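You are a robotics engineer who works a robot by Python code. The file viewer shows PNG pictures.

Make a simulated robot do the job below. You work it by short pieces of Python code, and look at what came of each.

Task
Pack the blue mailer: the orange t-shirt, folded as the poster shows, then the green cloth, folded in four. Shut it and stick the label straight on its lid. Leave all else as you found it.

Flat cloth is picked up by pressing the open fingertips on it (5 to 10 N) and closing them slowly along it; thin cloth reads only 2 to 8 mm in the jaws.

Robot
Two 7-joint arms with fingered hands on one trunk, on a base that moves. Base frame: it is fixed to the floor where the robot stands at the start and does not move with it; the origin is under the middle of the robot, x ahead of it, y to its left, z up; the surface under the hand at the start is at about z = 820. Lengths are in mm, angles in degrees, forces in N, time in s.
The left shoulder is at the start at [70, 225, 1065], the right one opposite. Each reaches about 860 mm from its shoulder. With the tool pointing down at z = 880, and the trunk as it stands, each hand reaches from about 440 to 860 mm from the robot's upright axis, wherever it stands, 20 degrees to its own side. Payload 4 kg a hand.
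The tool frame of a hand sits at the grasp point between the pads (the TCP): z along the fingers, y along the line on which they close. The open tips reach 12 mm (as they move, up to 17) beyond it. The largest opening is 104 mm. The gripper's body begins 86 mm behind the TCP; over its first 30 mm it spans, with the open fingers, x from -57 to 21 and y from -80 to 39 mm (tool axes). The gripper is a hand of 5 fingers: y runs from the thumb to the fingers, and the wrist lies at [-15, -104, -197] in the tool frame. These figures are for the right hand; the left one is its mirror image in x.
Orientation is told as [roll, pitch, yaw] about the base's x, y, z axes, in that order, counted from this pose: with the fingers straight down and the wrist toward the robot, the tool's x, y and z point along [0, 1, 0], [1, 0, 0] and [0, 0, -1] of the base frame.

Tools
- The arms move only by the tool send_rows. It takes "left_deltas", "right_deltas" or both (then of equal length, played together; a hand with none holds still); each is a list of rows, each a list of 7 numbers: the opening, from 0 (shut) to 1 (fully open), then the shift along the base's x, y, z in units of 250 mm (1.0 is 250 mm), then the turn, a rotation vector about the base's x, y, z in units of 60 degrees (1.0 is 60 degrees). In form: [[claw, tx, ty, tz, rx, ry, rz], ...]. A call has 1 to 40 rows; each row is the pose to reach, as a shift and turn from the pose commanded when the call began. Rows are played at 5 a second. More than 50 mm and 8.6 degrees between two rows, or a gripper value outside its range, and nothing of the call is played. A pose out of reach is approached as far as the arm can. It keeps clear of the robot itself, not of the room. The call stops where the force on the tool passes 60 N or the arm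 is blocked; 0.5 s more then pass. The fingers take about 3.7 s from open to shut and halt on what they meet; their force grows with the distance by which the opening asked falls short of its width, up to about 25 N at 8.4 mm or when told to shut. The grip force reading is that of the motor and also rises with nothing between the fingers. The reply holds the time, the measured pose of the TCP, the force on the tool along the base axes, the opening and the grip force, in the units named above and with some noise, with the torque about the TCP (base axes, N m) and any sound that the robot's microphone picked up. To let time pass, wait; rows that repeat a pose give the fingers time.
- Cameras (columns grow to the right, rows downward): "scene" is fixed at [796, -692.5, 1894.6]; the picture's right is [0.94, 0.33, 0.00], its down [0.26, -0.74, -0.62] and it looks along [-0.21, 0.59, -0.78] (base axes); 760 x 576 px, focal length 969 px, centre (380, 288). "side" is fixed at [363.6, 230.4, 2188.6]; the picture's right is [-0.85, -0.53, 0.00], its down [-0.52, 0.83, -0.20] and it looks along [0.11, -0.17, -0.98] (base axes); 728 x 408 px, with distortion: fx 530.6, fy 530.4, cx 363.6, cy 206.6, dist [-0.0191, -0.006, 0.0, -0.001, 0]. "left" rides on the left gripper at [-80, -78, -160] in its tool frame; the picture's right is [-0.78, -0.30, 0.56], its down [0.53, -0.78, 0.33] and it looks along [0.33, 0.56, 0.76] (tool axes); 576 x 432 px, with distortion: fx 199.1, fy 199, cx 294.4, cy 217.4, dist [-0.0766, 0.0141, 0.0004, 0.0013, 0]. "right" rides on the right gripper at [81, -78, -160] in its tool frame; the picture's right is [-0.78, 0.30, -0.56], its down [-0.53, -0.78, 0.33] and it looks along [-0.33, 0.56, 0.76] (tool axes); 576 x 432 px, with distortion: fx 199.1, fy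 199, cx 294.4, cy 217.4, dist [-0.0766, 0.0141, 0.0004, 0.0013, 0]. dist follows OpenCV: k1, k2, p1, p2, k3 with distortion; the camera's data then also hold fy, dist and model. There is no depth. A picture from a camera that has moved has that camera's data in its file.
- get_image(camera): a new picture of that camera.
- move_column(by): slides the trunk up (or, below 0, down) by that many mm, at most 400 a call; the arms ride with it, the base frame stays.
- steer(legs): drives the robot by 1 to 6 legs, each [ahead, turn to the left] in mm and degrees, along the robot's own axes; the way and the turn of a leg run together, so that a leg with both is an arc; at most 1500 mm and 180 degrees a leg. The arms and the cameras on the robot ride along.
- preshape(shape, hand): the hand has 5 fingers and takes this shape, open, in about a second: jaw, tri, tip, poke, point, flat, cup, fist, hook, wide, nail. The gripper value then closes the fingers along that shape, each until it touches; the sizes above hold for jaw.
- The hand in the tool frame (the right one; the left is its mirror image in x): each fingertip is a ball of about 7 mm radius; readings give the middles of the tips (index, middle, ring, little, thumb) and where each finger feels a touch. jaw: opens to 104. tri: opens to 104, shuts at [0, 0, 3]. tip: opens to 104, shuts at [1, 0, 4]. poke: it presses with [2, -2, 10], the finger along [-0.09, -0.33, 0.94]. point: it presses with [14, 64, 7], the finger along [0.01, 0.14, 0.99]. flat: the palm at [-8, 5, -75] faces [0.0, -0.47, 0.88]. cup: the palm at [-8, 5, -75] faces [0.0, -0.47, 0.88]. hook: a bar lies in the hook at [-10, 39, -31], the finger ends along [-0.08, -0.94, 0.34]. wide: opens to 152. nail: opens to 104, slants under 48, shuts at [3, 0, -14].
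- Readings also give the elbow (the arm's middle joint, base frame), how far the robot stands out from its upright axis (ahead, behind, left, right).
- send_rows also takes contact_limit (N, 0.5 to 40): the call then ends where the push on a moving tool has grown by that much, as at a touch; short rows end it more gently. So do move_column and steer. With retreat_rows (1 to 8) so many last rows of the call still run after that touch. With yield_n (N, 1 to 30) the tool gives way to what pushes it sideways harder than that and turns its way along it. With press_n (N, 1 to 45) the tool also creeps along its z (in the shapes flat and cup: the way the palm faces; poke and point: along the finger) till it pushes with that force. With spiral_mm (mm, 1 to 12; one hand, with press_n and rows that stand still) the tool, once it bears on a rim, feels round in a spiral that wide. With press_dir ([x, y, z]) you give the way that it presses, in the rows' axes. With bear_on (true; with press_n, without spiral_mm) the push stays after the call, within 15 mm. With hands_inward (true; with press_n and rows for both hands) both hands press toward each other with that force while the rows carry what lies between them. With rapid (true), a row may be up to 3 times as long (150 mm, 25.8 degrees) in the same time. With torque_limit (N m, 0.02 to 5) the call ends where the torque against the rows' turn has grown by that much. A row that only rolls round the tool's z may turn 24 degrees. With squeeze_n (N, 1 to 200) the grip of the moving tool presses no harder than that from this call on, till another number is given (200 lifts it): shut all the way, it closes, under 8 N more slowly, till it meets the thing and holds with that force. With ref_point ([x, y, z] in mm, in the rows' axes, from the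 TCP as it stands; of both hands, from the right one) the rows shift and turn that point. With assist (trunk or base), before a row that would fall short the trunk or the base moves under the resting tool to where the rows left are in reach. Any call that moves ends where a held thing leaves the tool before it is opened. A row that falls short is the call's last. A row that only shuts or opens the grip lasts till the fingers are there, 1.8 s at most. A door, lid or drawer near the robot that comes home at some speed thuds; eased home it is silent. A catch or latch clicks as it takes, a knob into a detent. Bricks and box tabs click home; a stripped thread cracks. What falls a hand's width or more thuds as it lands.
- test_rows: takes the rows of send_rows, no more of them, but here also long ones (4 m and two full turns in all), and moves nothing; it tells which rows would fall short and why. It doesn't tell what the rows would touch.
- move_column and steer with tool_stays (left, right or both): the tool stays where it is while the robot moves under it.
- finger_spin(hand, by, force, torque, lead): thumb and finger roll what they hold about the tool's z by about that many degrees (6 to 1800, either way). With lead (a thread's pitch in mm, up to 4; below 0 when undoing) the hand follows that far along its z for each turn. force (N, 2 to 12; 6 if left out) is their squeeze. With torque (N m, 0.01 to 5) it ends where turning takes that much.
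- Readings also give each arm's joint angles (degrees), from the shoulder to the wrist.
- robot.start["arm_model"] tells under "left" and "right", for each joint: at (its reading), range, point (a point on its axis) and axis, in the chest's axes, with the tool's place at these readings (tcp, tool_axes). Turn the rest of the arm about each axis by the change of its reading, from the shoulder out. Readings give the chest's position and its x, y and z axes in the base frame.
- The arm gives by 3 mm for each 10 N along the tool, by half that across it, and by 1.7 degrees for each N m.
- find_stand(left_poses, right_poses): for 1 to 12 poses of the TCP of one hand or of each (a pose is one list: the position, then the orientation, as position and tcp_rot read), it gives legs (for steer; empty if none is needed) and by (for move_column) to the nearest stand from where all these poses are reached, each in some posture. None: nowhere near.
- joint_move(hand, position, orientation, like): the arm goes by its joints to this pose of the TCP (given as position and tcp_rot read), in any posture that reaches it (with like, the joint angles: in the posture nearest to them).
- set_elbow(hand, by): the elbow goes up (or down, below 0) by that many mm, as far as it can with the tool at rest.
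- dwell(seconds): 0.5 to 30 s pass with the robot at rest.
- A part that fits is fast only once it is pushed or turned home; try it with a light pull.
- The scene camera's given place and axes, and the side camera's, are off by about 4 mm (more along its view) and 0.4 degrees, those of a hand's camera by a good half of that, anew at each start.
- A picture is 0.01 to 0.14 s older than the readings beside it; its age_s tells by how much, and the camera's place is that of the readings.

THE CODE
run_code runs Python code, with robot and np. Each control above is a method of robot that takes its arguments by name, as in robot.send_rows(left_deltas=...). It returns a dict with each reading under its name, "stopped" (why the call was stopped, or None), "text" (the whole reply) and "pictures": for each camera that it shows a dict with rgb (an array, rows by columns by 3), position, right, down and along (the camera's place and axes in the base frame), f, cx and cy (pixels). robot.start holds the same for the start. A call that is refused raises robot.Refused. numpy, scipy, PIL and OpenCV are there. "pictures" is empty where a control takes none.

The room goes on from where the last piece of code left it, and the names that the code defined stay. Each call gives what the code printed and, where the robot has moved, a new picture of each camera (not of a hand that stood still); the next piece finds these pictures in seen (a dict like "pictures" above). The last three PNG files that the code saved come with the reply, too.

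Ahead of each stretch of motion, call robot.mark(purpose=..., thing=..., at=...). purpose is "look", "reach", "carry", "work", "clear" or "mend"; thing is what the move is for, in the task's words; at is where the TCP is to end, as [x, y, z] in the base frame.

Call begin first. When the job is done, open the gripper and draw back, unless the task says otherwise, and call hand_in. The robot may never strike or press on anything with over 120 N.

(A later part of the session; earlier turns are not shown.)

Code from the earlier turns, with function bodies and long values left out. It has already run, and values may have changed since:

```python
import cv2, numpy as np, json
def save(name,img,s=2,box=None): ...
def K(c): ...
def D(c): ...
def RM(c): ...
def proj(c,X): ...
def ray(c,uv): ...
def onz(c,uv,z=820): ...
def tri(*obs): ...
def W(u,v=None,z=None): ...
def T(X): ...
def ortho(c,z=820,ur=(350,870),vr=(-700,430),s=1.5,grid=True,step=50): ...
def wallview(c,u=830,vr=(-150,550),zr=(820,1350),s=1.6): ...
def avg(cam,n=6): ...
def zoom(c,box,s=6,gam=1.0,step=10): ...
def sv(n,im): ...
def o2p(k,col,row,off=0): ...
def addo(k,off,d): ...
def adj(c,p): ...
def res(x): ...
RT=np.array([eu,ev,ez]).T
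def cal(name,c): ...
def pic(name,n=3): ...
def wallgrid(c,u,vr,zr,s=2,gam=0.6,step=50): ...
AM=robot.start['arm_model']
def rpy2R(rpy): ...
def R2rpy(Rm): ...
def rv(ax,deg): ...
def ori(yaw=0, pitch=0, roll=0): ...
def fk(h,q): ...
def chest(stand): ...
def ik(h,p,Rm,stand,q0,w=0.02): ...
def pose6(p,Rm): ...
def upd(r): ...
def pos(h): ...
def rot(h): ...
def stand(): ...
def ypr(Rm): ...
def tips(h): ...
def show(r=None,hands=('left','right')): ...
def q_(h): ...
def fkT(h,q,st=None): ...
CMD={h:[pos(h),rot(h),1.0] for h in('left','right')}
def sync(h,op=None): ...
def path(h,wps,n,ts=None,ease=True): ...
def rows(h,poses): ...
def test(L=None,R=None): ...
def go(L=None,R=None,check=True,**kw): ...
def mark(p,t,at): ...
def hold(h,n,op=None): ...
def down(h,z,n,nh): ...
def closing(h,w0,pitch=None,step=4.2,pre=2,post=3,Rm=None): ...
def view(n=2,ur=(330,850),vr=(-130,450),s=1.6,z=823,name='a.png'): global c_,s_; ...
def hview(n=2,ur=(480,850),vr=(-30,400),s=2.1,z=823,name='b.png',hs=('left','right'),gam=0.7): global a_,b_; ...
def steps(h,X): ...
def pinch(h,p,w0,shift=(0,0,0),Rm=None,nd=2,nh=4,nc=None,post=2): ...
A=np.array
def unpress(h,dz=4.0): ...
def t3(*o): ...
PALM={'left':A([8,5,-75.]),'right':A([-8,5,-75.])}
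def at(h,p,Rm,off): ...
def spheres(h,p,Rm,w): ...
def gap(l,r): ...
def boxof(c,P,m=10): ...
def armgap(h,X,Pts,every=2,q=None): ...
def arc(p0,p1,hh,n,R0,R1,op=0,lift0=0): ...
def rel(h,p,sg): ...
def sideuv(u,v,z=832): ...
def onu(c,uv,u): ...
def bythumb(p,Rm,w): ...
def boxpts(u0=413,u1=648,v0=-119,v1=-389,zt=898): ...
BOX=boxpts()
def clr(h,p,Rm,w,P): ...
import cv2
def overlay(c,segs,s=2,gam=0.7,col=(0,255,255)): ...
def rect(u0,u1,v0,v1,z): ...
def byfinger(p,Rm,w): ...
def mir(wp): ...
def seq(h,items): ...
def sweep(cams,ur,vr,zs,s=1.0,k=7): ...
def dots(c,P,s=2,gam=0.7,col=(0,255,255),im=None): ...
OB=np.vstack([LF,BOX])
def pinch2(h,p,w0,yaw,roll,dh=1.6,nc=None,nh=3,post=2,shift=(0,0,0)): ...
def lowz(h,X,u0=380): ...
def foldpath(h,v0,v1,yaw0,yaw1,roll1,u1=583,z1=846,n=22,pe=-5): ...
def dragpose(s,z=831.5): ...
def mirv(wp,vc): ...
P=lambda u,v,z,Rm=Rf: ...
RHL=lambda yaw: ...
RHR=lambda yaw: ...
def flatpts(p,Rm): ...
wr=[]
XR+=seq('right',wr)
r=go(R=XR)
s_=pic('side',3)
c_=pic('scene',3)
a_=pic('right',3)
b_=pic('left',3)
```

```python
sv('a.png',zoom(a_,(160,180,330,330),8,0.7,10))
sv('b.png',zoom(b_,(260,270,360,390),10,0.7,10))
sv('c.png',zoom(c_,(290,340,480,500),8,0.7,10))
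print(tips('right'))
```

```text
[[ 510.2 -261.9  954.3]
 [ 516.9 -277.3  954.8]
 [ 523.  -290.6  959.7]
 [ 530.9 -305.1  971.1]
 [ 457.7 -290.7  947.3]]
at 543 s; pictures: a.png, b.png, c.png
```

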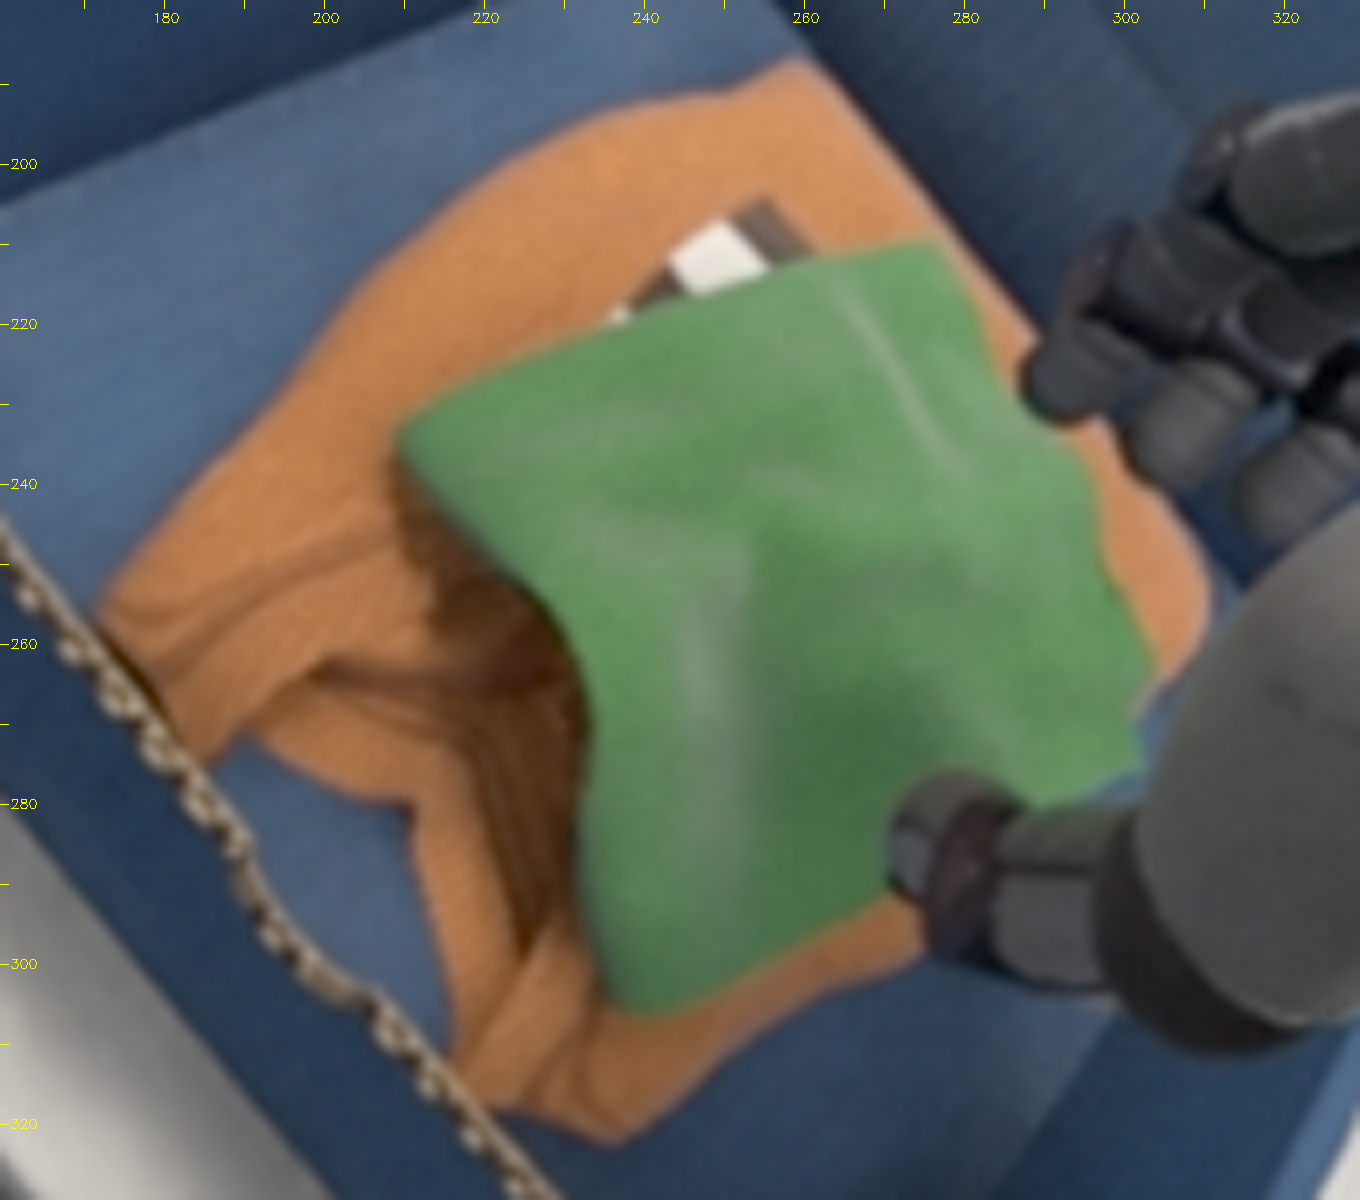

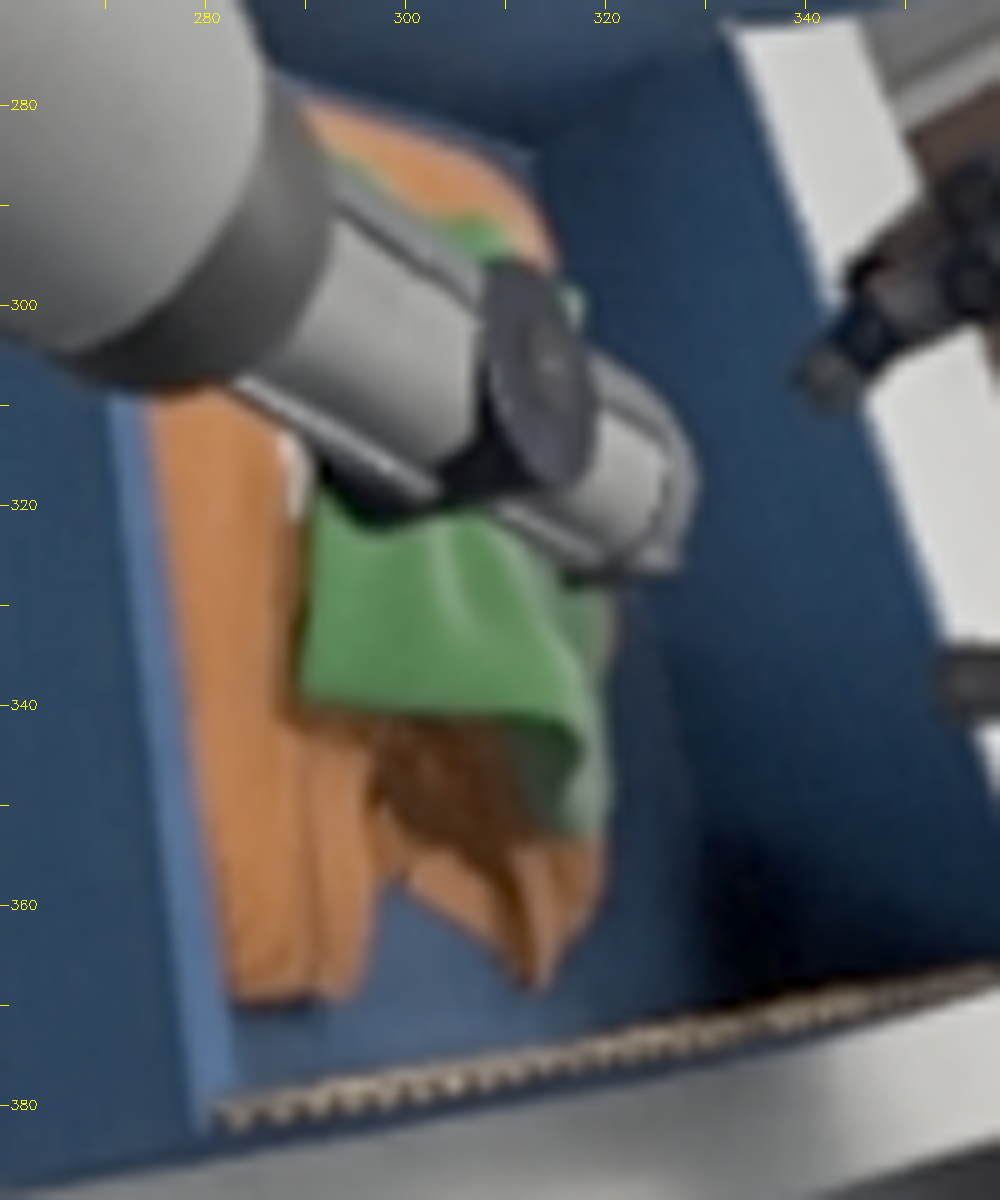

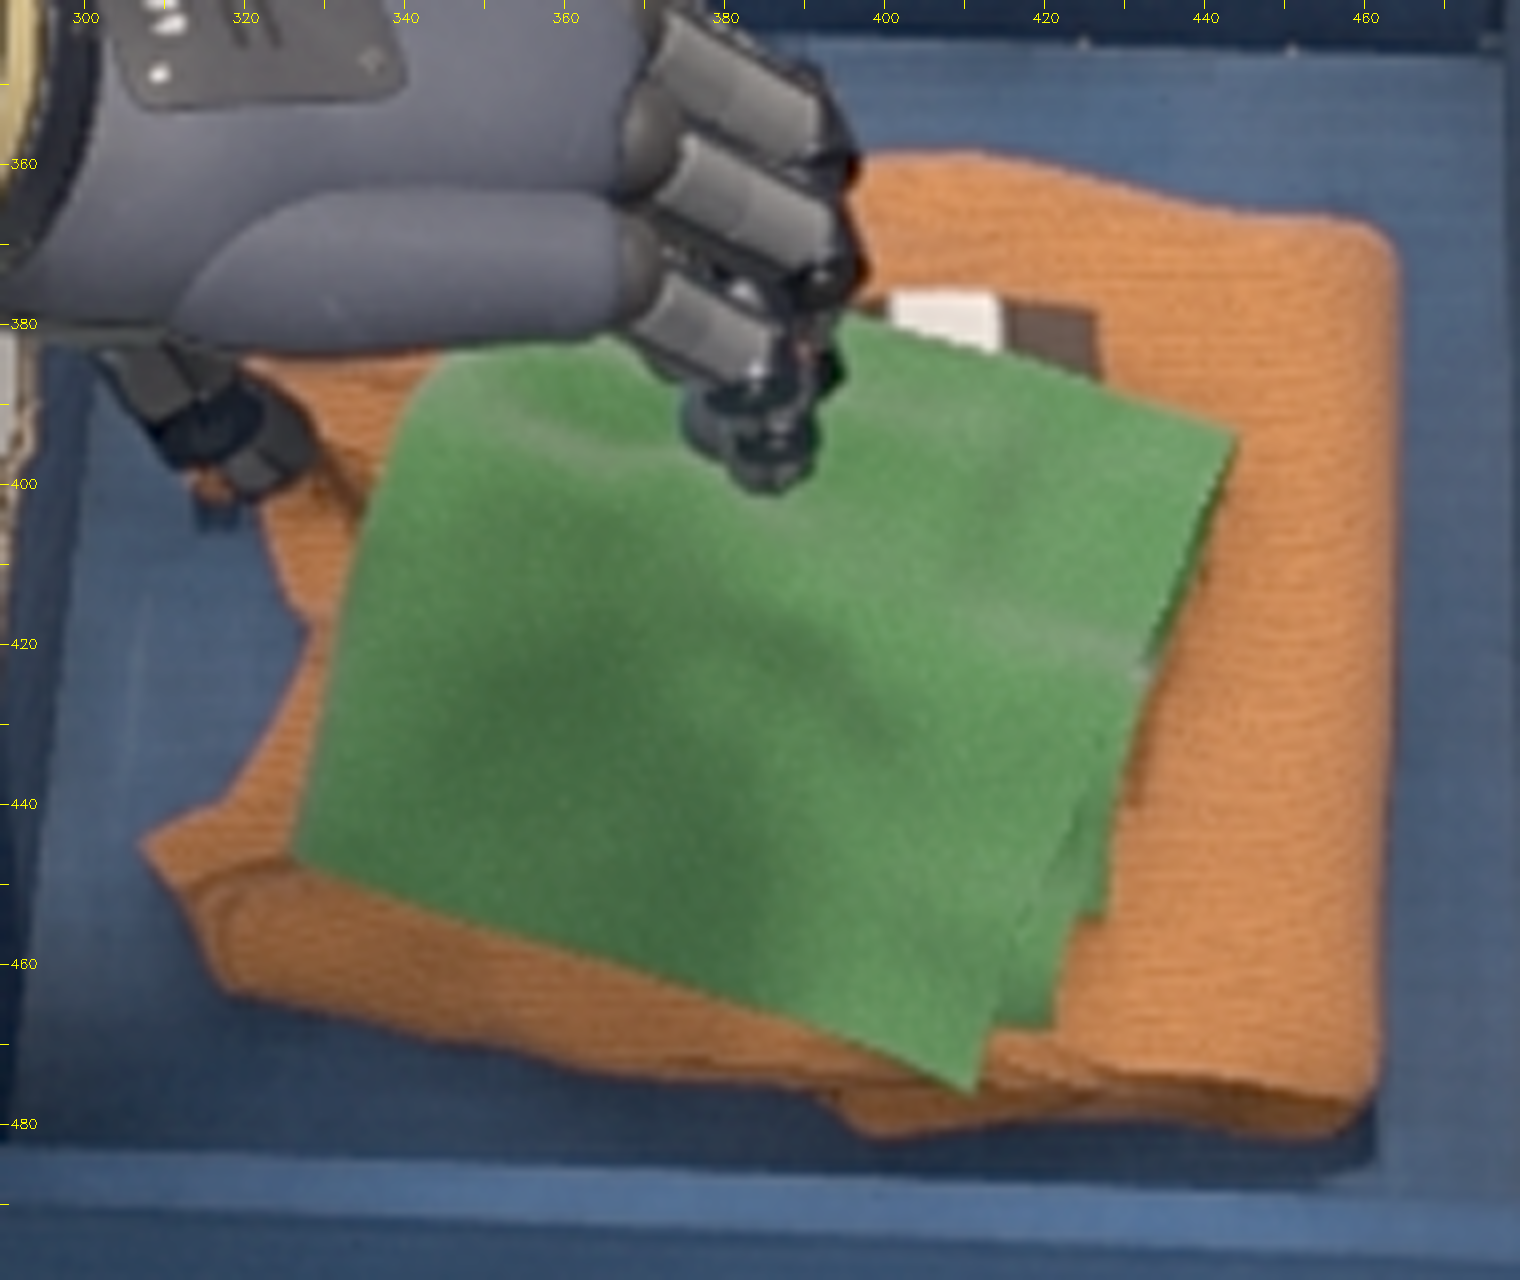

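```python
t3((a_,(231,259)),(b_,(316,342)))
t3((a_,(233,266)),(b_,(317.5,344)))
t3((a_,(233,266)),(b_,(317.5,344)),(c_,(337,400)))
t3((a_,(209,235)),(b_,(290,339)))
t3((a_,(239,306)),(b_,(317,353)),(c_,(326,447)))
t3((a_,(276,210)),(c_,(444,394)))
```

```text
[ 469.9 -247.2  882.8] [0.4, 0.4]
[ 467.4 -255.   879.9] [0.8, 0.8]
[ 468.4 -255.9  878.5] [0.9, 1.5, 1.1]
[ 482.2 -205.2  854.2] [0.4, 0.4]
[ 458.4 -300.8  840.4] [0.5, 0.6, 1.0]
[ 601.3 -230.1  859.2] [0.1, 0.1]
at 543 s; pictures: none, as the robot has not moved
```

```python
for uv in [(267,143),(264.5,130),(265,110),(268,85),(275,62),(297,22),(519,183),(513,188),(516,243),(460,259)]:
    print(uv,np.round(onu(a_,uv,646)))
for uv in [(320,164),(355,177),(360,175),(362,175),(390,155),(402,154),(430,209),(403,230),(402,244),(333,272)]:
    print('L',uv,np.round(onu(b_,uv,646)))
t3((a_,(519,183)),(b_,(403,230)))
t3((a_,(516,243)),(b_,(402,244)))
t3((b_,(320,164)),(c_,(494,165)))
t3((b_,(396,153)),(c_,(503,152)))
```

```text
(267, 143) [ 646. -128.  900.]
(264.5, 130) [ 646. -111.  912.]
(265, 110) [646. -92. 937.]
(268, 85) [646. -74. 969.]
(275, 62) [646. -65. 999.]
(297, 22) [ 646.  -62. 1054.]
(519, 183) [ 646. -375. 1129.]
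(513, 188) [ 646. -377. 1123.]
(516, 243) [ 646. -444. 1098.]
(460, 259) [ 646. -444. 1036.]
L (320, 164) [ 646.  -61. 1098.]
L (355, 177) [ 646. -127. 1123.]
L (360, 175) [ 646. -131. 1131.]
L (362, 175) [ 646. -133. 1133.]
L (390, 155) [ 646. -136. 1185.]
L (402, 154) [ 646. -151. 1201.]
L (430, 209) [ 646. -354. 1200.]
L (403, 230) [ 646. -373. 1125.]
L (402, 244) [ 646. -439. 1100.]
L (333, 272) [ 646. -376.  906.]
[ 646.8 -374.8 1127.3] [1.9, 1.9]
[ 649.5 -446.7 1098.7] [0.7, 0.7]
[ 649.2  -63.5 1096.9] [0.3, 0.3]
[ 648.7 -144.2 1194. ] [0.6, 0.6]
at 543 s; pictures: none, as the robot has not moved
```

```python
HG=A([648.,899.]); VL,VR=-132.,-376.
def wflap(s): return np.interp(s,[0,13,38,70,100,150,198,224],[3,21,39,57,66,69,69,2])
def lidax(al):
    a=np.radians(al); return A([-np.cos(a),0,np.sin(a)]),A([np.sin(a),0,np.cos(a)])
def lidpt(al,s,v,off=0):
    e,n=lidax(al); return A([HG[0],v,HG[1]])+s*e+off*n
def flapax(side,al,ph):
    e,n=lidax(al);p=np.radians(ph);o=A([0,1. if side=='L' else -1.,0])
    return np.cos(p)*o-np.sin(p)*n, np.sin(p)*o+np.cos(p)*n
def flappt(side,al,ph,s,r,off=0):
    d,m=flapax(side,al,ph); return lidpt(al,s,VL if side=='L' else VR)+r*d+off*m
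def tuckax(al,ph):
    e,n=lidax(al);p=np.radians(ph); return np.cos(p)*e-np.sin(p)*n, np.sin(p)*e+np.cos(p)*n
def tuckpt(al,ph,v,r,off=0):
    d,m=tuckax(al,ph); return lidpt(al,230,v)+r*d+off*m
def Plid(al): return A([lidpt(al,s,v) for s in np.arange(0,231,5.) for v in np.linspace(VL,VR,50)])
def Pflap(side,al,ph): return A([flappt(side,al,ph,s,r) for s in np.arange(0,225,4.) for r in np.linspace(0,wflap(s),18)])
def Ptuck(al,ph): return A([tuckpt(al,ph,v,r) for v in np.linspace(-137,-372,50) for r in np.linspace(0,71,18)])
def TR(Rm): return RT.T@Rm
def tipoff(h,w): return A([(-1 if h=='left' else 1)*-3,w/2+7,3.5])
# left flap path
for yaw0,yaw1,r0,r1 in [(0,0,50,50),(5,25,50,52),(10,35,48,52)]:
    print('yaw',yaw0,yaw1)
    q=q_('left')
    for ph in (0,20,45,70,90,110,125,140):
        k=ph/130; Rm=RHL(yaw0+(yaw1-yaw0)*k); w=104
        p=at('left',flappt('L',90,ph,165,r0+(r1-r0)*k,9),Rm,tipoff('left',w))
        q,e,pts=ik('left',p,Rm,stand(),q)
        S,rr=spheres('left',p,Rm,w); Pf=Pflap('L',90,ph)
        d=np.linalg.norm(S[:,None]-Pf[None],axis=2).min(1)-rr
        print(ph,p.round(),'flap tips',d[[0,5,10,15]].round(),'rest',np.delete(d,[0,5,10,15]).min().round(),'lid',clr('left',p,Rm,w,Plid(90)),'box',clr('left',p,Rm,w,BOX),q.round(),round(e,1))
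print(AM['left']['range'],AM['right']['range'])
```

```text
yaw 0 0
0 [ 598.  -78. 1067.] flap tips [1. 1. 1. 1.] rest 12.0 lid (43, 0) box (129, 15) [ 45.  52. -31.  74. 140. -51.  14.] 0.0
20 [ 580.  -78. 1067.] flap tips [2. 1. 2. 6.] rest 18.0 lid (43, 0) box (129, 15) [ 41.  54. -29.  79. 141. -50.  14.] 0.0
45 [ 560.  -87. 1067.] flap tips [ 2.  2.  3. 12.] rest 22.0 lid (43, 0) box (126, 15) [ 37.  57. -28.  85. 143. -46.  14.] 0.0
70 [ 545. -103. 1067.] flap tips [ 2.  2.  4. 16.] rest 22.0 lid (43, 0) box (121, 15) [ 34.  59. -27.  91. 143. -42.  15.] 0.0
90 [ 539. -120. 1067.] flap tips [ 2.  2.  5. 17.] rest 20.0 lid (39, 1) box (119, 15) [ 33.  59. -28.  94. 143. -39.  16.] 0.0
110 [ 539. -137. 1067.] flap tips [ 2.  2.  4. 16.] rest 14.0 lid (31, 1) box (116, 17) [ 34.  59. -30.  96. 141. -36.  18.] 0.0
125 [ 543. -150. 1067.] flap tips [ 2.  2.  4. 14.] rest 9.0 lid (25, 11) box (114, 17) [ 35.  58. -31.  97. 139. -35.  19.] 0.0
140 [ 550. -161. 1067.] flap tips [ 2.  1.  3. 11.] rest 3.0 lid (18, 11) box (111, 18) [ 37.  56. -33.  97. 138. -34.  20.] 0.0
yaw 5 25
0 [ 598.  -84. 1067.] flap tips [ 1.  1.  1. -0.] rest 10.0 lid (43, 0) box (129, 15) [ 42.  54. -31.  81. 140. -42.  16.] 0.0
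20 [ 580.  -86. 1067.] flap tips [2. 1. 2. 4.] rest 16.0 lid (44, 0) box (129, 15) [ 36.  58. -30.  89. 140. -35.  17.] 0.0
45 [ 560.  -99. 1067.] flap tips [2. 1. 3. 9.] rest 21.0 lid (44, 0) box (126, 15) [ 31.  63. -29.  99. 140. -25.  19.] 0.0
70 [ 545. -119. 1067.] flap tips [ 2.  2.  4. 14.] rest 23.0 lid (44, 0) box (121, 15) [ 29.  67. -32. 107. 139. -13.  22.] 0.0
90 [ 540. -139. 1067.] flap tips [ 2.  2.  4. 16.] rest 22.0 lid (44, 0) box (118, 15) [ 36.  71. -44. 113. 139.  -2.  24.] 0.0
110 [ 540. -160. 1067.] flap tips [ 2.  2.  5. 17.] rest 20.0 lid (41, 1) box (114, 18) [ 48.  72. -59. 117. 148.   9.  17.] 0.0
125 [ 545. -175. 1067.] flap tips [ 2.  2.  4. 16.] rest 17.0 lid (36, 1) box (111, 19) [ 54.  70. -66. 119. 154.  16.  11.] 0.0
140 [ 553. -189. 1067.] flap tips [ 2.  2.  4. 15.] rest 13.0 lid (29, 1) box (108, 19) [ 57.  67. -70. 120. 158.  21.   7.] 0.0
yaw 10 35
0 [ 598.  -91. 1067.] flap tips [ 1.  1.  0. -2.] rest 8.0 lid (41, 0) box (128, 15) [ 40.  57. -33.  87. 139. -32.  18.] 0.0
20 [ 582.  -94. 1067.] flap tips [1. 1. 1. 3.] rest 14.0 lid (42, 0) box (128, 15) [ 35.  61. -32.  95. 139. -24.  20.] 0.0
45 [ 562. -106. 1067.] flap tips [2. 1. 3. 8.] rest 19.0 lid (43, 0) box (125, 15) [ 33.  67. -35. 105. 138. -11.  23.] 0.0
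70 [ 548. -127. 1067.] flap tips [ 2.  2.  4. 12.] rest 22.0 lid (43, 0) box (121, 15) [ 41.  73. -50. 114. 144.   4.  21.] 0.0
90 [ 543. -147. 1067.] flap tips [ 2.  2.  4. 15.] rest 23.0 lid (44, 0) box (118, 15) [ 48.  73. -60. 119. 153.  16.  12.] 0.0
110 [ 544. -169. 1067.] flap tips [ 2.  2.  4. 16.] rest 21.0 lid (44, 0) box (112, 19) [ 52.  70. -64. 123. 159.  26.   5.] 0.0
125 [ 550. -184. 1067.] flap tips [ 2.  2.  5. 17.] rest 19.0 lid (40, 1) box (108, 19) [ 53.  66. -66. 124. 162.  33.   1.] 0.0
140 [ 558. -199. 1067.] flap tips [ 2.  2.  4. 16.] rest 16.0 lid (33, 0) box (107, 19) [ 55.  62. -67. 124. 163.  40.  -2.] 0.0
[[-66.0, 170.0], [-23.0, 147.0], [-147.0, 147.0], [2.0, 144.0], [-164.0, 164.0], [-115.0, 115.0], [-172.0, 172.0]] [[-66.0, 170.0], [-23.0, 147.0], [-147.0, 147.0], [2.0, 144.0], [-164.0, 164.0], [-115.0, 115.0], [-172.0, 172.0]]
at 543 s; pictures: none, as the robot has not moved
```

```python
def Rtuck(h,al,ph,be):
    d,m=tuckax(al,ph); b=np.radians(be); inw=A([0,-1. if h=='left' else 1.,0])
    z=np.cos(b)*inw-np.sin(b)*d; y=m; x=np.cross(y,z)
    return RT@np.c_[x,y,z]
print(ypr(Rtuck('left',90,0,0)),ypr(RHL(0)))
DF=np.vstack([Pflap('L',90,0),Pflap('R',90,0),Plid(90)])
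for be in (20,35,50):
    print('beta',be); q=q_('left')
    for ph in (0,30,60,90,120,135):
        Rm=Rtuck('left',90,ph,be); p=at('left',tuckpt(90,ph,-163,50),Rm,(0,0,3.5))
        q,e,pts=ik('left',p,Rm,stand(),q)
        print(ph,p.round(),'lid+flaps',clr('left',p,Rm,3,DF),'box',clr('left',p,Rm,3,BOX),q.round(),round(e,1),'elbow',pts[3].round(),'wrist',pts[5].round())
```

```text
[  0.  -0. -90.] [  0.  -0. -90.]
beta 20
0 [ 648. -160. 1180.] lid+flaps (9, 15) box (238, 15) [ 75.  43. -44.  71. 109. -57.  39.] 0.0 elbow [ 272.   81. 1092.] wrist [ 544.   31. 1234.]
30 [ 622. -160. 1173.] lid+flaps (9, 15) box (240, 15) [ 55.  43. -26.  85. 113. -42.   9.] 0.0 elbow [ 239.   83. 1017.] wrist [ 505.   31. 1167.]
60 [ 604. -160. 1155.] lid+flaps (9, 15) box (196, 23) [ 41.  28.  -6.  84. 122. -49. -35.] 0.0 elbow [236.  19. 936.] wrist [ 505.   31. 1091.]
90 [ 597. -160. 1129.] lid+flaps (9, 15) box (146, 28) [ 42.  16.   5.  69. 132. -72. -74.] 0.0 elbow [260. -43. 922.] wrist [ 543.   31. 1025.]
120 [ 604. -160. 1103.] lid+flaps (9, 15) box (81, 28) [  56.   12.    7.   37.  135. -103. -110.] 0.0 elbow [313. -60. 982.] wrist [610.  31. 986.]
135 [ 612. -160. 1093.] lid+flaps (-1, 27) box (67, 28) [  68.   17.  -31.   16.  164. -115. -136.] 11.8 elbow [ 335.  -43. 1043.] wrist [631.  30. 983.]
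beta 35
0 [ 648. -160. 1181.] lid+flaps (18, 15) box (247, 15) [ 82.  41. -46.  70.  97. -66.  40.] 0.0 elbow [ 285.   71. 1120.] wrist [ 544.   10. 1282.]
30 [ 622. -160. 1174.] lid+flaps (18, 15) box (248, 15) [ 62.  49. -36.  92.  96. -40.  24.] 0.0 elbow [ 230.  107. 1054.] wrist [ 481.   10. 1209.]
60 [ 603. -160. 1155.] lid+flaps (18, 15) box (205, 23) [ 38.  35. -10.  97. 107. -33. -23.] 0.0 elbow [209.  52. 942.] wrist [ 463.   10. 1115.]
90 [ 596. -160. 1129.] lid+flaps (18, 15) box (131, 28) [ 33.  13.   9.  85. 124. -57. -75.] 0.0 elbow [226. -59. 886.] wrist [ 495.   10. 1025.]
120 [ 603. -160. 1103.] lid+flaps (17, 15) box (45, 28) [  44.    7.   15.   57.  134.  -89. -113.] 0.0 elbow [277. -91. 922.] wrist [568.  10. 962.]
135 [ 611. -160. 1092.] lid+flaps (12, 27) box (23, 28) [  57.    8.   14.   30.  133. -109. -133.] 0.0 elbow [318. -79. 982.] wrist [614.  10. 947.]
beta 50
0 [ 648. -161. 1182.] lid+flaps (28, 10) box (257, 15) [ 88.  38. -50.  69.  87. -75.  39.] 0.0 elbow [ 299.   56. 1149.] wrist [ 544.  -22. 1323.]
30 [ 622. -161. 1175.] lid+flaps (28, 10) box (257, 15) [ 70.  51. -43.  98.  76. -45.  39.] 0.0 elbow [ 233.  114. 1083.] wrist [ 461.  -22. 1245.]
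60 [ 602. -161. 1155.] lid+flaps (28, 10) box (209, 23) [ 46.  54. -32. 108.  59. -12.  30.] 0.0 elbow [ 181.  122. 1013.] wrist [ 428.  -22. 1136.]
90 [ 595. -161. 1129.] lid+flaps (28, 10) box (111, 23) [ 39.  50. -40.  98.  42.  29.  24.] 0.0 elbow [175. 107. 982.] wrist [ 454.  -23. 1025.]
120 [ 602. -161. 1103.] lid+flaps (26, 15) box (22, 28) [ 45.  36. -45.  70.  25.  69.  20.] 0.0 elbow [230.  49. 958.] wrist [532. -22. 942.]
135 [ 611. -161. 1092.] lid+flaps (20, 25) box (-13, 28) [ 52.  26. -47.  46.  19.  92.  17.] 0.0 elbow [279.  -2. 970.] wrist [585. -22. 918.]
at 543 s; pictures: none, as the robot has not moved
```

```python
sync('right',46/104); sync('left',1.0)
Rp=ori(14,8,0)
X1=path('right',[((488,-252,900),Rp,24),((488,-248,860),Rp,20)],8)
print([clr('right',x[0],x[1],x[2]*104,BOX) for x in X1[-3:]])
C0_=[CMD['right'][0].copy(),CMD['right'][1],CMD['right'][2]]
CMD['right']=[X1[-1][0],X1[-1][1],X1[-1][2]]
pre_R=A([648,-474,1074.])
X2=path('right',[((488,-252,915),Rp,22),((500,-330,990),ori(8,6,28),34),((560,-460,1055),ori(0,2,72),46),((625,-484,1072),RHR(0),50),(pre_R,RHR(0),50)],22)
print(steps('right',X2)); print(armgap('right',X2,OB))
CMD['right']=C0_
Rt0=Rtuck('left',90,0,35); pt0=at('left',tuckpt(90,0,-163,50),Rt0,(0,0,3.5)); pre_T=at('left',pt0,Rt0,(0,0,48))
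print(pt0,pre_T)
XL=path('left',[((570,-55,1165),Rtuck('left',90,0,22),62),(pre_T,Rt0,44)],22)
print(steps('left',XL)); print(armgap('left',XL,OB))
test(R=X1+X2); test(L=XL)
# side flap fold IK
for h,side,RH,sg in(('left','L',RHL,1),('right','R',RHR,-1)):
    q=A([45,52,-31,74,140,-51,14.]) if h=='left' else A([45,52,-31,74,140,-51,14.])
    for ph,ps,w in((0,0,3),(30,30,3),(55,55,3),(90,55,25),(130,55,40)):
        Rm=RH(sg*ps); p=at(h,flappt(side,90,ph,175,52,8.5),Rm,(0,w/2+7,3.5))
        q,e,pts=ik(h,p,Rm,stand(),q); print(h,ph,p.round(),q.round(),round(e,1),pts[3].round(),pts[5].round())
```

```text
[(17, 26), (13, 26), (11, 27)]
(np.float64(24.0), np.float64(6.2))
[(119, 15), (153, 35), (178, 55), (196, 74), (211, 79), (211, 75), (221, 63), (234, 52), (237, 40), (230, 25), (214, 29), (202, 32)]
[ 648.  -160.1 1181. ] [ 648.  -120.8 1208.5]
(np.float64(13.9), np.float64(2.0))
[(281, 92), (292, 86), (293, 78), (280, 69), (267, 60), (255, 52), (246, 50), (236, 46), (227, 27), (209, 18), (196, 21), (191, 23)]
test: every row is in reach
test: every row is in reach
left 0 [ 648.  -76. 1074.] [ 55.  44. -35.  58. 137. -57.  12.] 0.0 [ 238.   85. 1017.] [ 544.  121. 1059.]
left 30 [ 620.  -84. 1074.] [ 25.  37.  -3. 100.  70. -34.  66.] 0.0 [158.  57. 912.] [ 431.   35. 1059.]
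left 55 [ 603. -100. 1074.] [ 19.   4.   8. 119.  13. -49.  83.] 0.0 [ 164. -112.  840.] [ 381.  -73. 1059.]
left 90 [ 582. -137. 1074.] [ 17.  -1.   5. 124.   6. -51.  84.] 0.0 [ 151. -145.  833.] [ 361. -110. 1059.]
left 130 [ 584. -179. 1074.] [ 16.  -7.  -0. 124.  -1. -50.  84.] 0.0 [ 150. -182.  835.] [ 363. -151. 1059.]
right 0 [ 648. -432. 1074.] [ 56.  43. -53.  87. 125. -19.  32.] 0.0 [ 287. -798. 1014.] [ 544. -629. 1059.]
right 30 [ 620. -424. 1074.] [ 73.  49. -85. 114. 164.  44.   4.] 0.1 [ 294. -821. 1079.] [ 431. -543. 1059.]
right 55 [ 603. -408. 1074.] [ 70.  33. -84. 117. 163.  88.  -3.] 0.0 [ 340. -743. 1049.] [ 381. -435. 1059.]
right 90 [ 582. -371. 1074.] [ 70.  26. -85. 117. 162.  94.  -4.] 0.0 [ 354. -708. 1041.] [ 360. -398. 1059.]
right 130 [ 584. -329. 1074.] [ 71.  19. -85. 111. 162.  96.  -5.] 0.0 [ 366. -667. 1038.] [ 363. -357. 1059.]
at 543 s; pictures: scene, side
```

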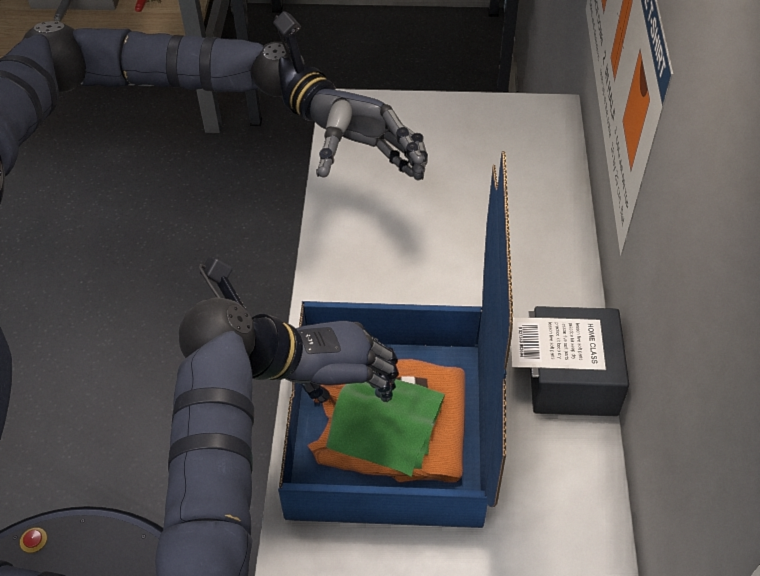

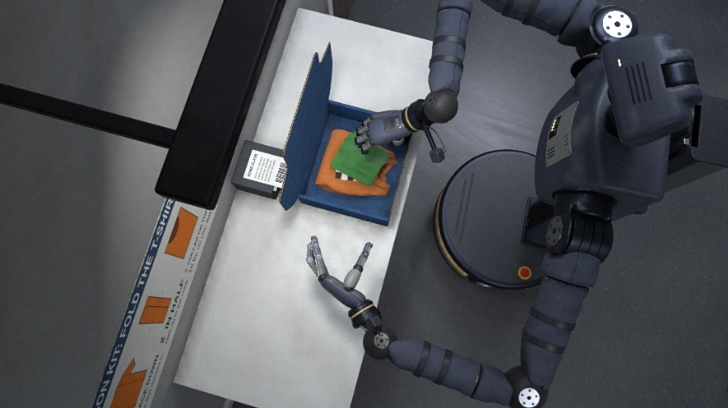

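```python
mark('work','green cloth',X1[-1][0])
r=go(R=X1,check=False)
if not r['stopped']:
    X2=path('right',[((488,-252,915),Rp,22),((500,-330,990),ori(8,6,28),34),((560,-460,1055),ori(0,2,72),46),((625,-484,1072),RHR(0),50),(pre_R,RHR(0),50)],22)
    mark('reach','mailer lid flaps',pre_T)
    r=go(L=XL,R=X2)
a_=pic('right',2); b_=pic('left',2); c_=pic('scene',2)
sv('a.png',zoom(c_,(220,60,660,540),3,0.8,20))
sv('b.png',zoom(b_,(140,60,480,400),4,0.7,20))
```

```text
t 545.3 stopped: None
  > right joints allow a turn about the tool's z of: [100.0, -60.0]
stand [ -20.9 -374.1    2.9 1146.3]
right [ 487.7 -248.3  859.3] ypr [14.  8. -0.] F [-1.4 -0.1 -0.6] w 17.9 g 6.4 elbow [ 385. -601. 1085.] q [ 80.   7. -98. 100.  33. -80.  91.]
test: every row is in reach
t 551.2 stopped: None
  > left joints allow a turn about the tool's z of: [60.0, -70.0]
  > right joints allow a turn about the tool's z of: [120.0, -90.0]
stand [ -20.7 -374.3    2.9 1146.5]
left [ 648.6 -121.2 1207.5] ypr [  0.2   0.1 -55. ] F [-0.  -1.5 -1.6] w 44.5 g 0.0 elbow [ 284.   74. 1139.] q [ 85.  41. -45.  64.  99. -71.  35.]
right [ 648.1 -473.8 1073.5] ypr [ 0.1 -0.1 89.8] F [-4.9 -2.4  0.8] w 48.7 g 0.2 elbow [ 271. -811. 1010.] q [ 52.  46. -47.  86. 128. -25.  27.]
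at 551 s; pictures: scene, right, left, side, a.png, b.png
```

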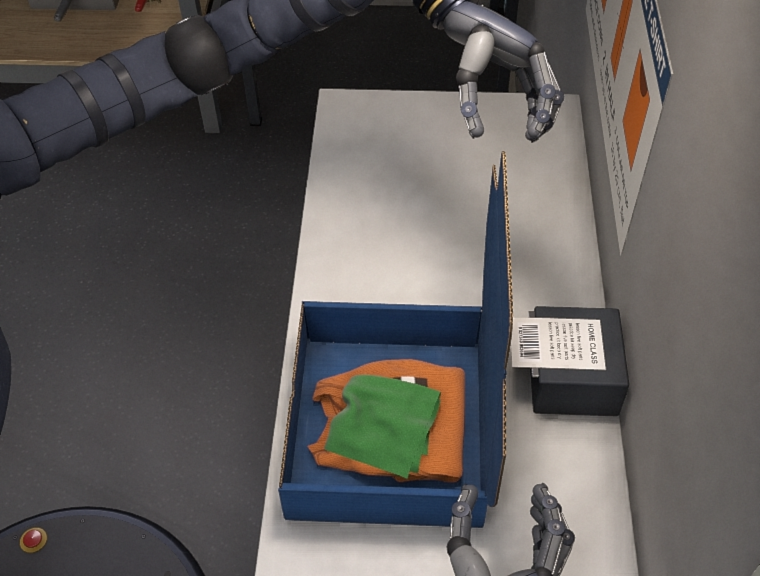

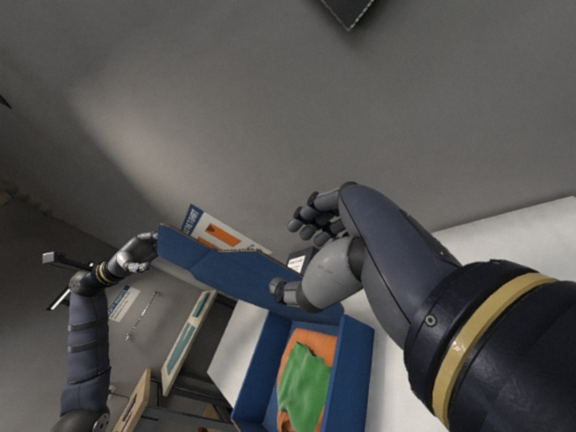

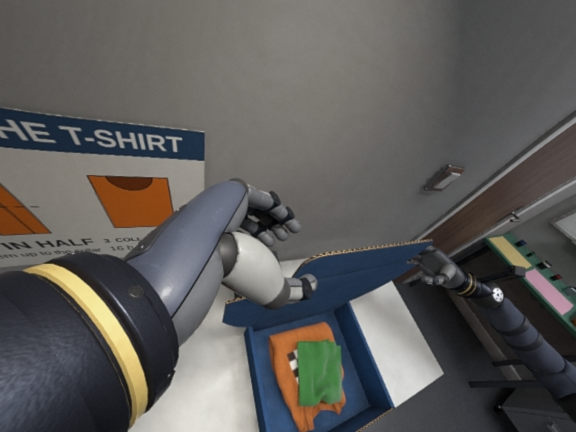

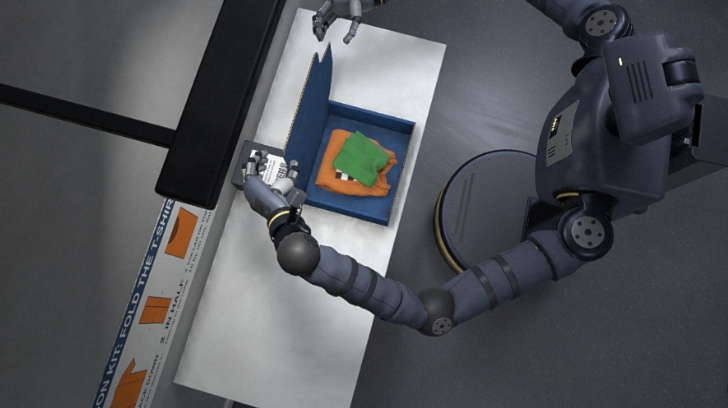

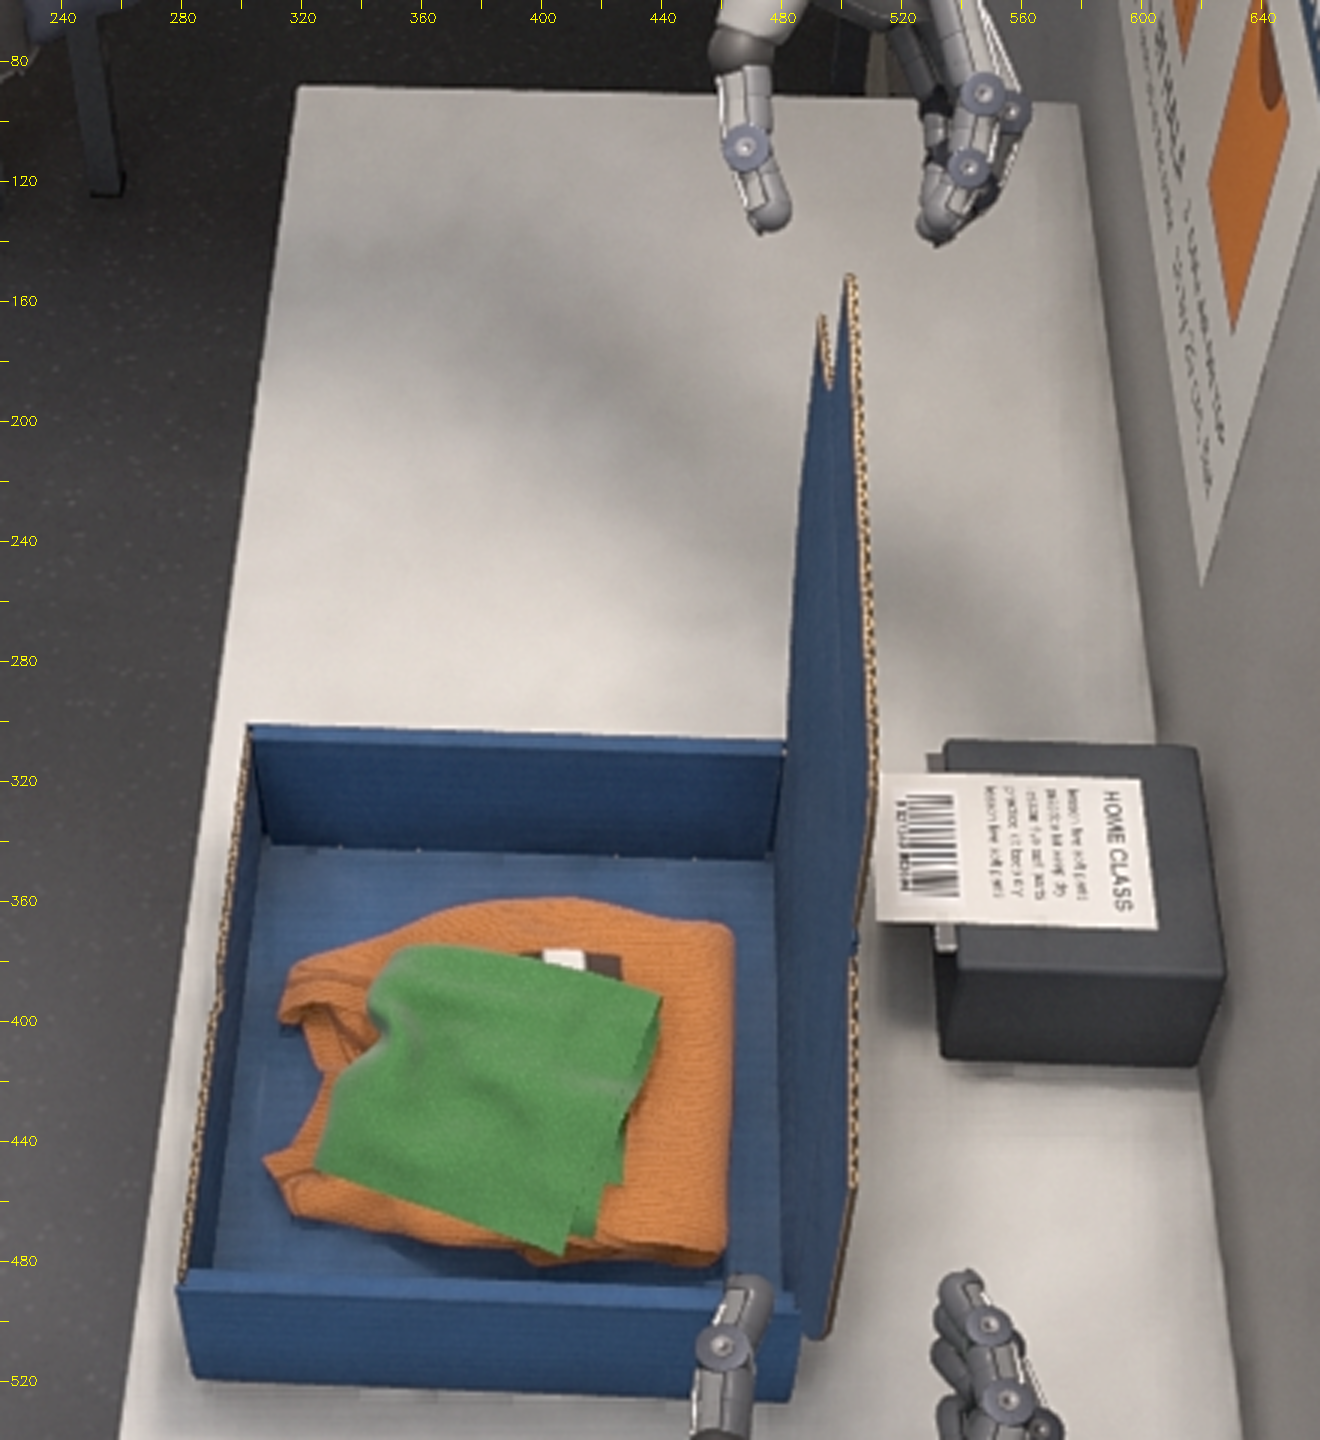

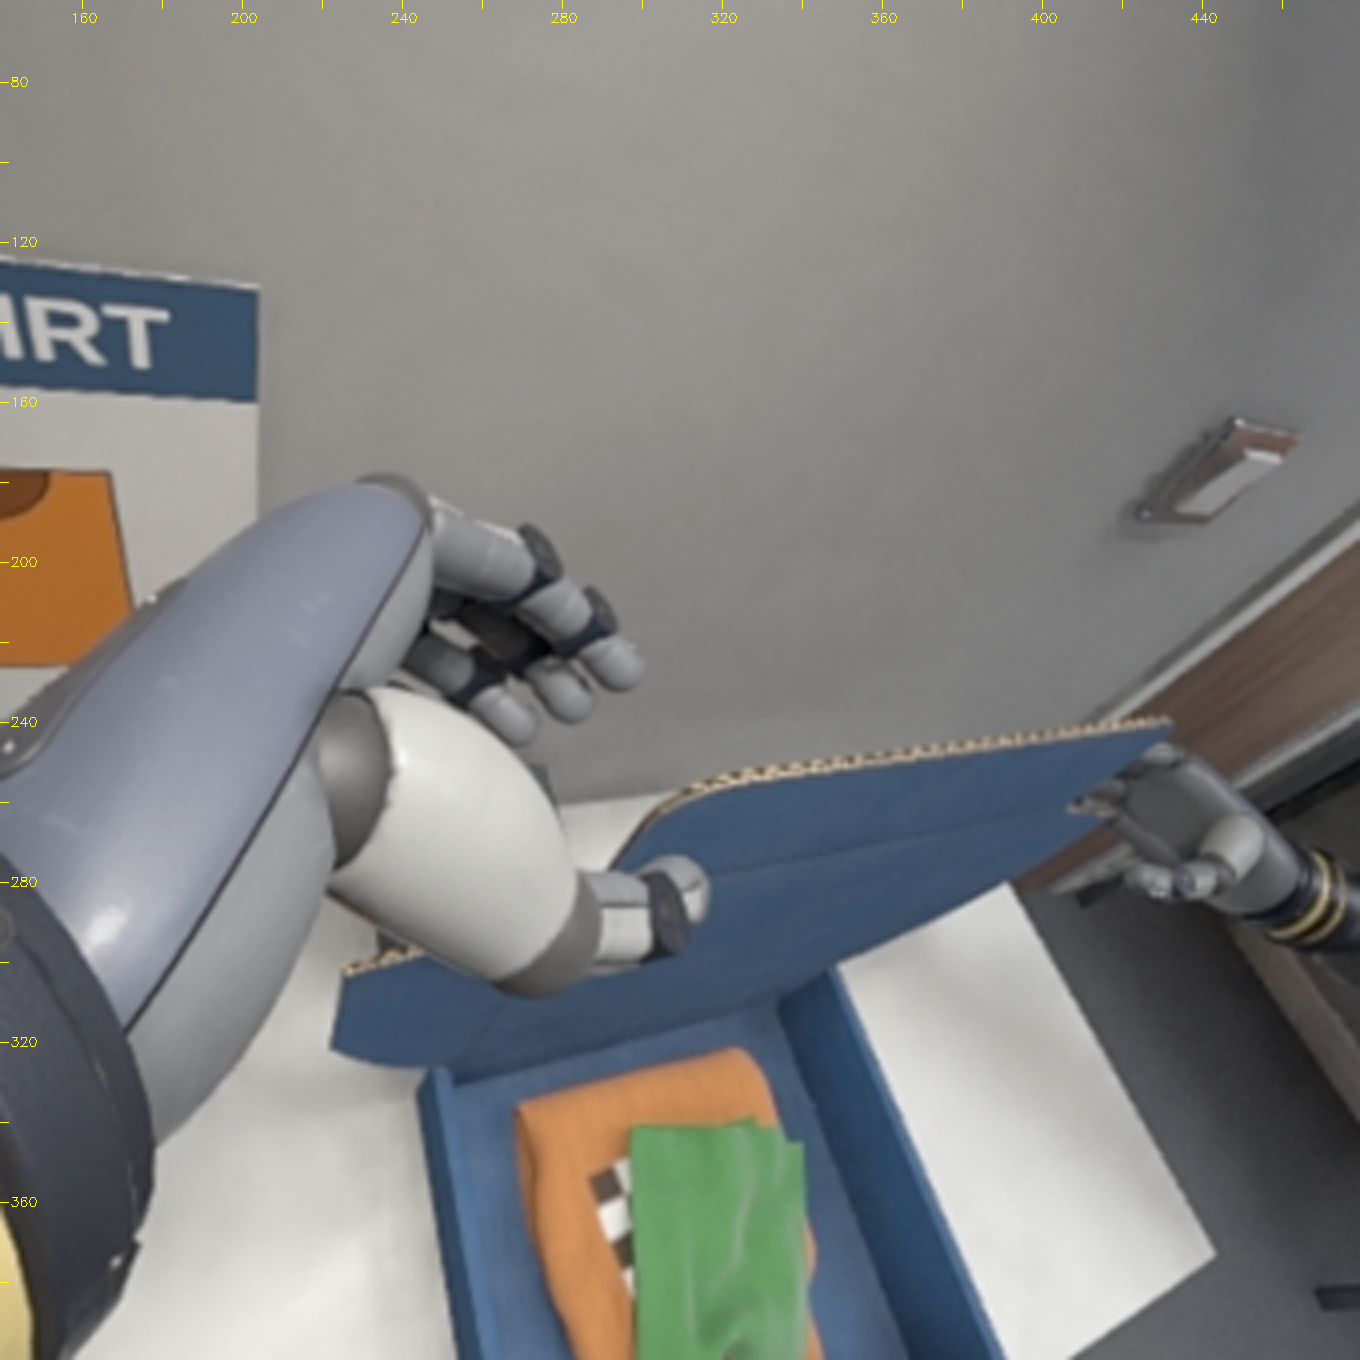

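```python
pR0=at('right',flappt('R',90,0,175,52,0),RHR(0),(0,0,3.5)); print(pR0)
XL=path('left',[(pt0,Rt0,18)],6)+seq('left',[(pt0,Rt0,10),(pt0,Rt0,3),(pt0,Rt0,0),(pt0,Rt0,0)])
XR=path('right',[(pR0,RHR(0),19)],6)+seq('right',[(pR0,RHR(0),11),(pR0,RHR(0),4),(pR0,RHR(0),0),(pR0,RHR(0),0)])
mark('reach','mailer lid flaps',pt0)
r=go(L=XL,R=XR,squeeze_n=12)
print(tips('left'),tips('right'))
XF=[(at('left',tuckpt(90,ph,-163,50),Rtuck('left',90,ph,35),(0,0,3.5)),Rtuck('left',90,ph,35),0.) for ph in 110*(lambda s:0.7*s+0.3*s*s*(3-2*s))(np.arange(1,17)/16)]
print(steps('left',XF)); test(L=XF)
```

```text
[ 648.  -431.5 1074. ]
test: every row is in reach
t 555.3 stopped: None
  > left_mean force: [0.61, -1.06, 0.68]
  > left_touch: [[-6.2, 3.1, 2.7], [11.2, 3.5, 2.9], [26.7, 1.9, -0.5], -, [-0.6, 0.2, 0.9]]
  > right_mean force: [-2.03, -1.75, -2.73]
  > right_touch: [[5.8, 2.0, 2.5], [-11.0, 2.1, 2.3], [-28.3, 1.5, 0.9], [-43.3, -0.1, -12.2], [0.6, -0.8, 1.2]]
  > left joints allow a turn about the tool's z of: [70.0, -80.0]
  > right joints allow a turn about the tool's z of: [120.0, -90.0]
stand [ -20.8 -374.3    2.9 1146.5]
left [ 648.2 -160.1 1179.8] ypr [  0.2   0.2 -55. ] F [ 0.5 -1.2  0.8] w 6.2 g 11.7 elbow [ 283.   74. 1123.] q [ 82.  42. -48.  71.  98. -65.  40.]
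right [ 647.8 -431.7 1073.8] ypr [ 0.1  0.1 89.8] F [-2.7 -1.3 -2.9] w 7.0 g 12.1 elbow [ 286. -797. 1014.] q [ 56.  43. -52.  87. 124. -19.  32.]
[[ 655.7 -165.8 1183.3]
 [ 656.  -156.7 1169.3]
 [ 655.7 -144.2 1156.6]
 [ 655.  -126.  1151.5]
 [ 642.8 -160.7 1179.4]] [[ 654.5 -428.4 1080.2]
 [ 654.4 -428.7 1062.5]
 [ 654.9 -431.1 1045.7]
 [ 655.5 -444.4 1031.6]
 [ 640.9 -431.6 1074.5]]
(np.float64(7.2), np.float64(7.9))
test: every row is in reach
at 555 s; pictures: scene, right, left, side
```

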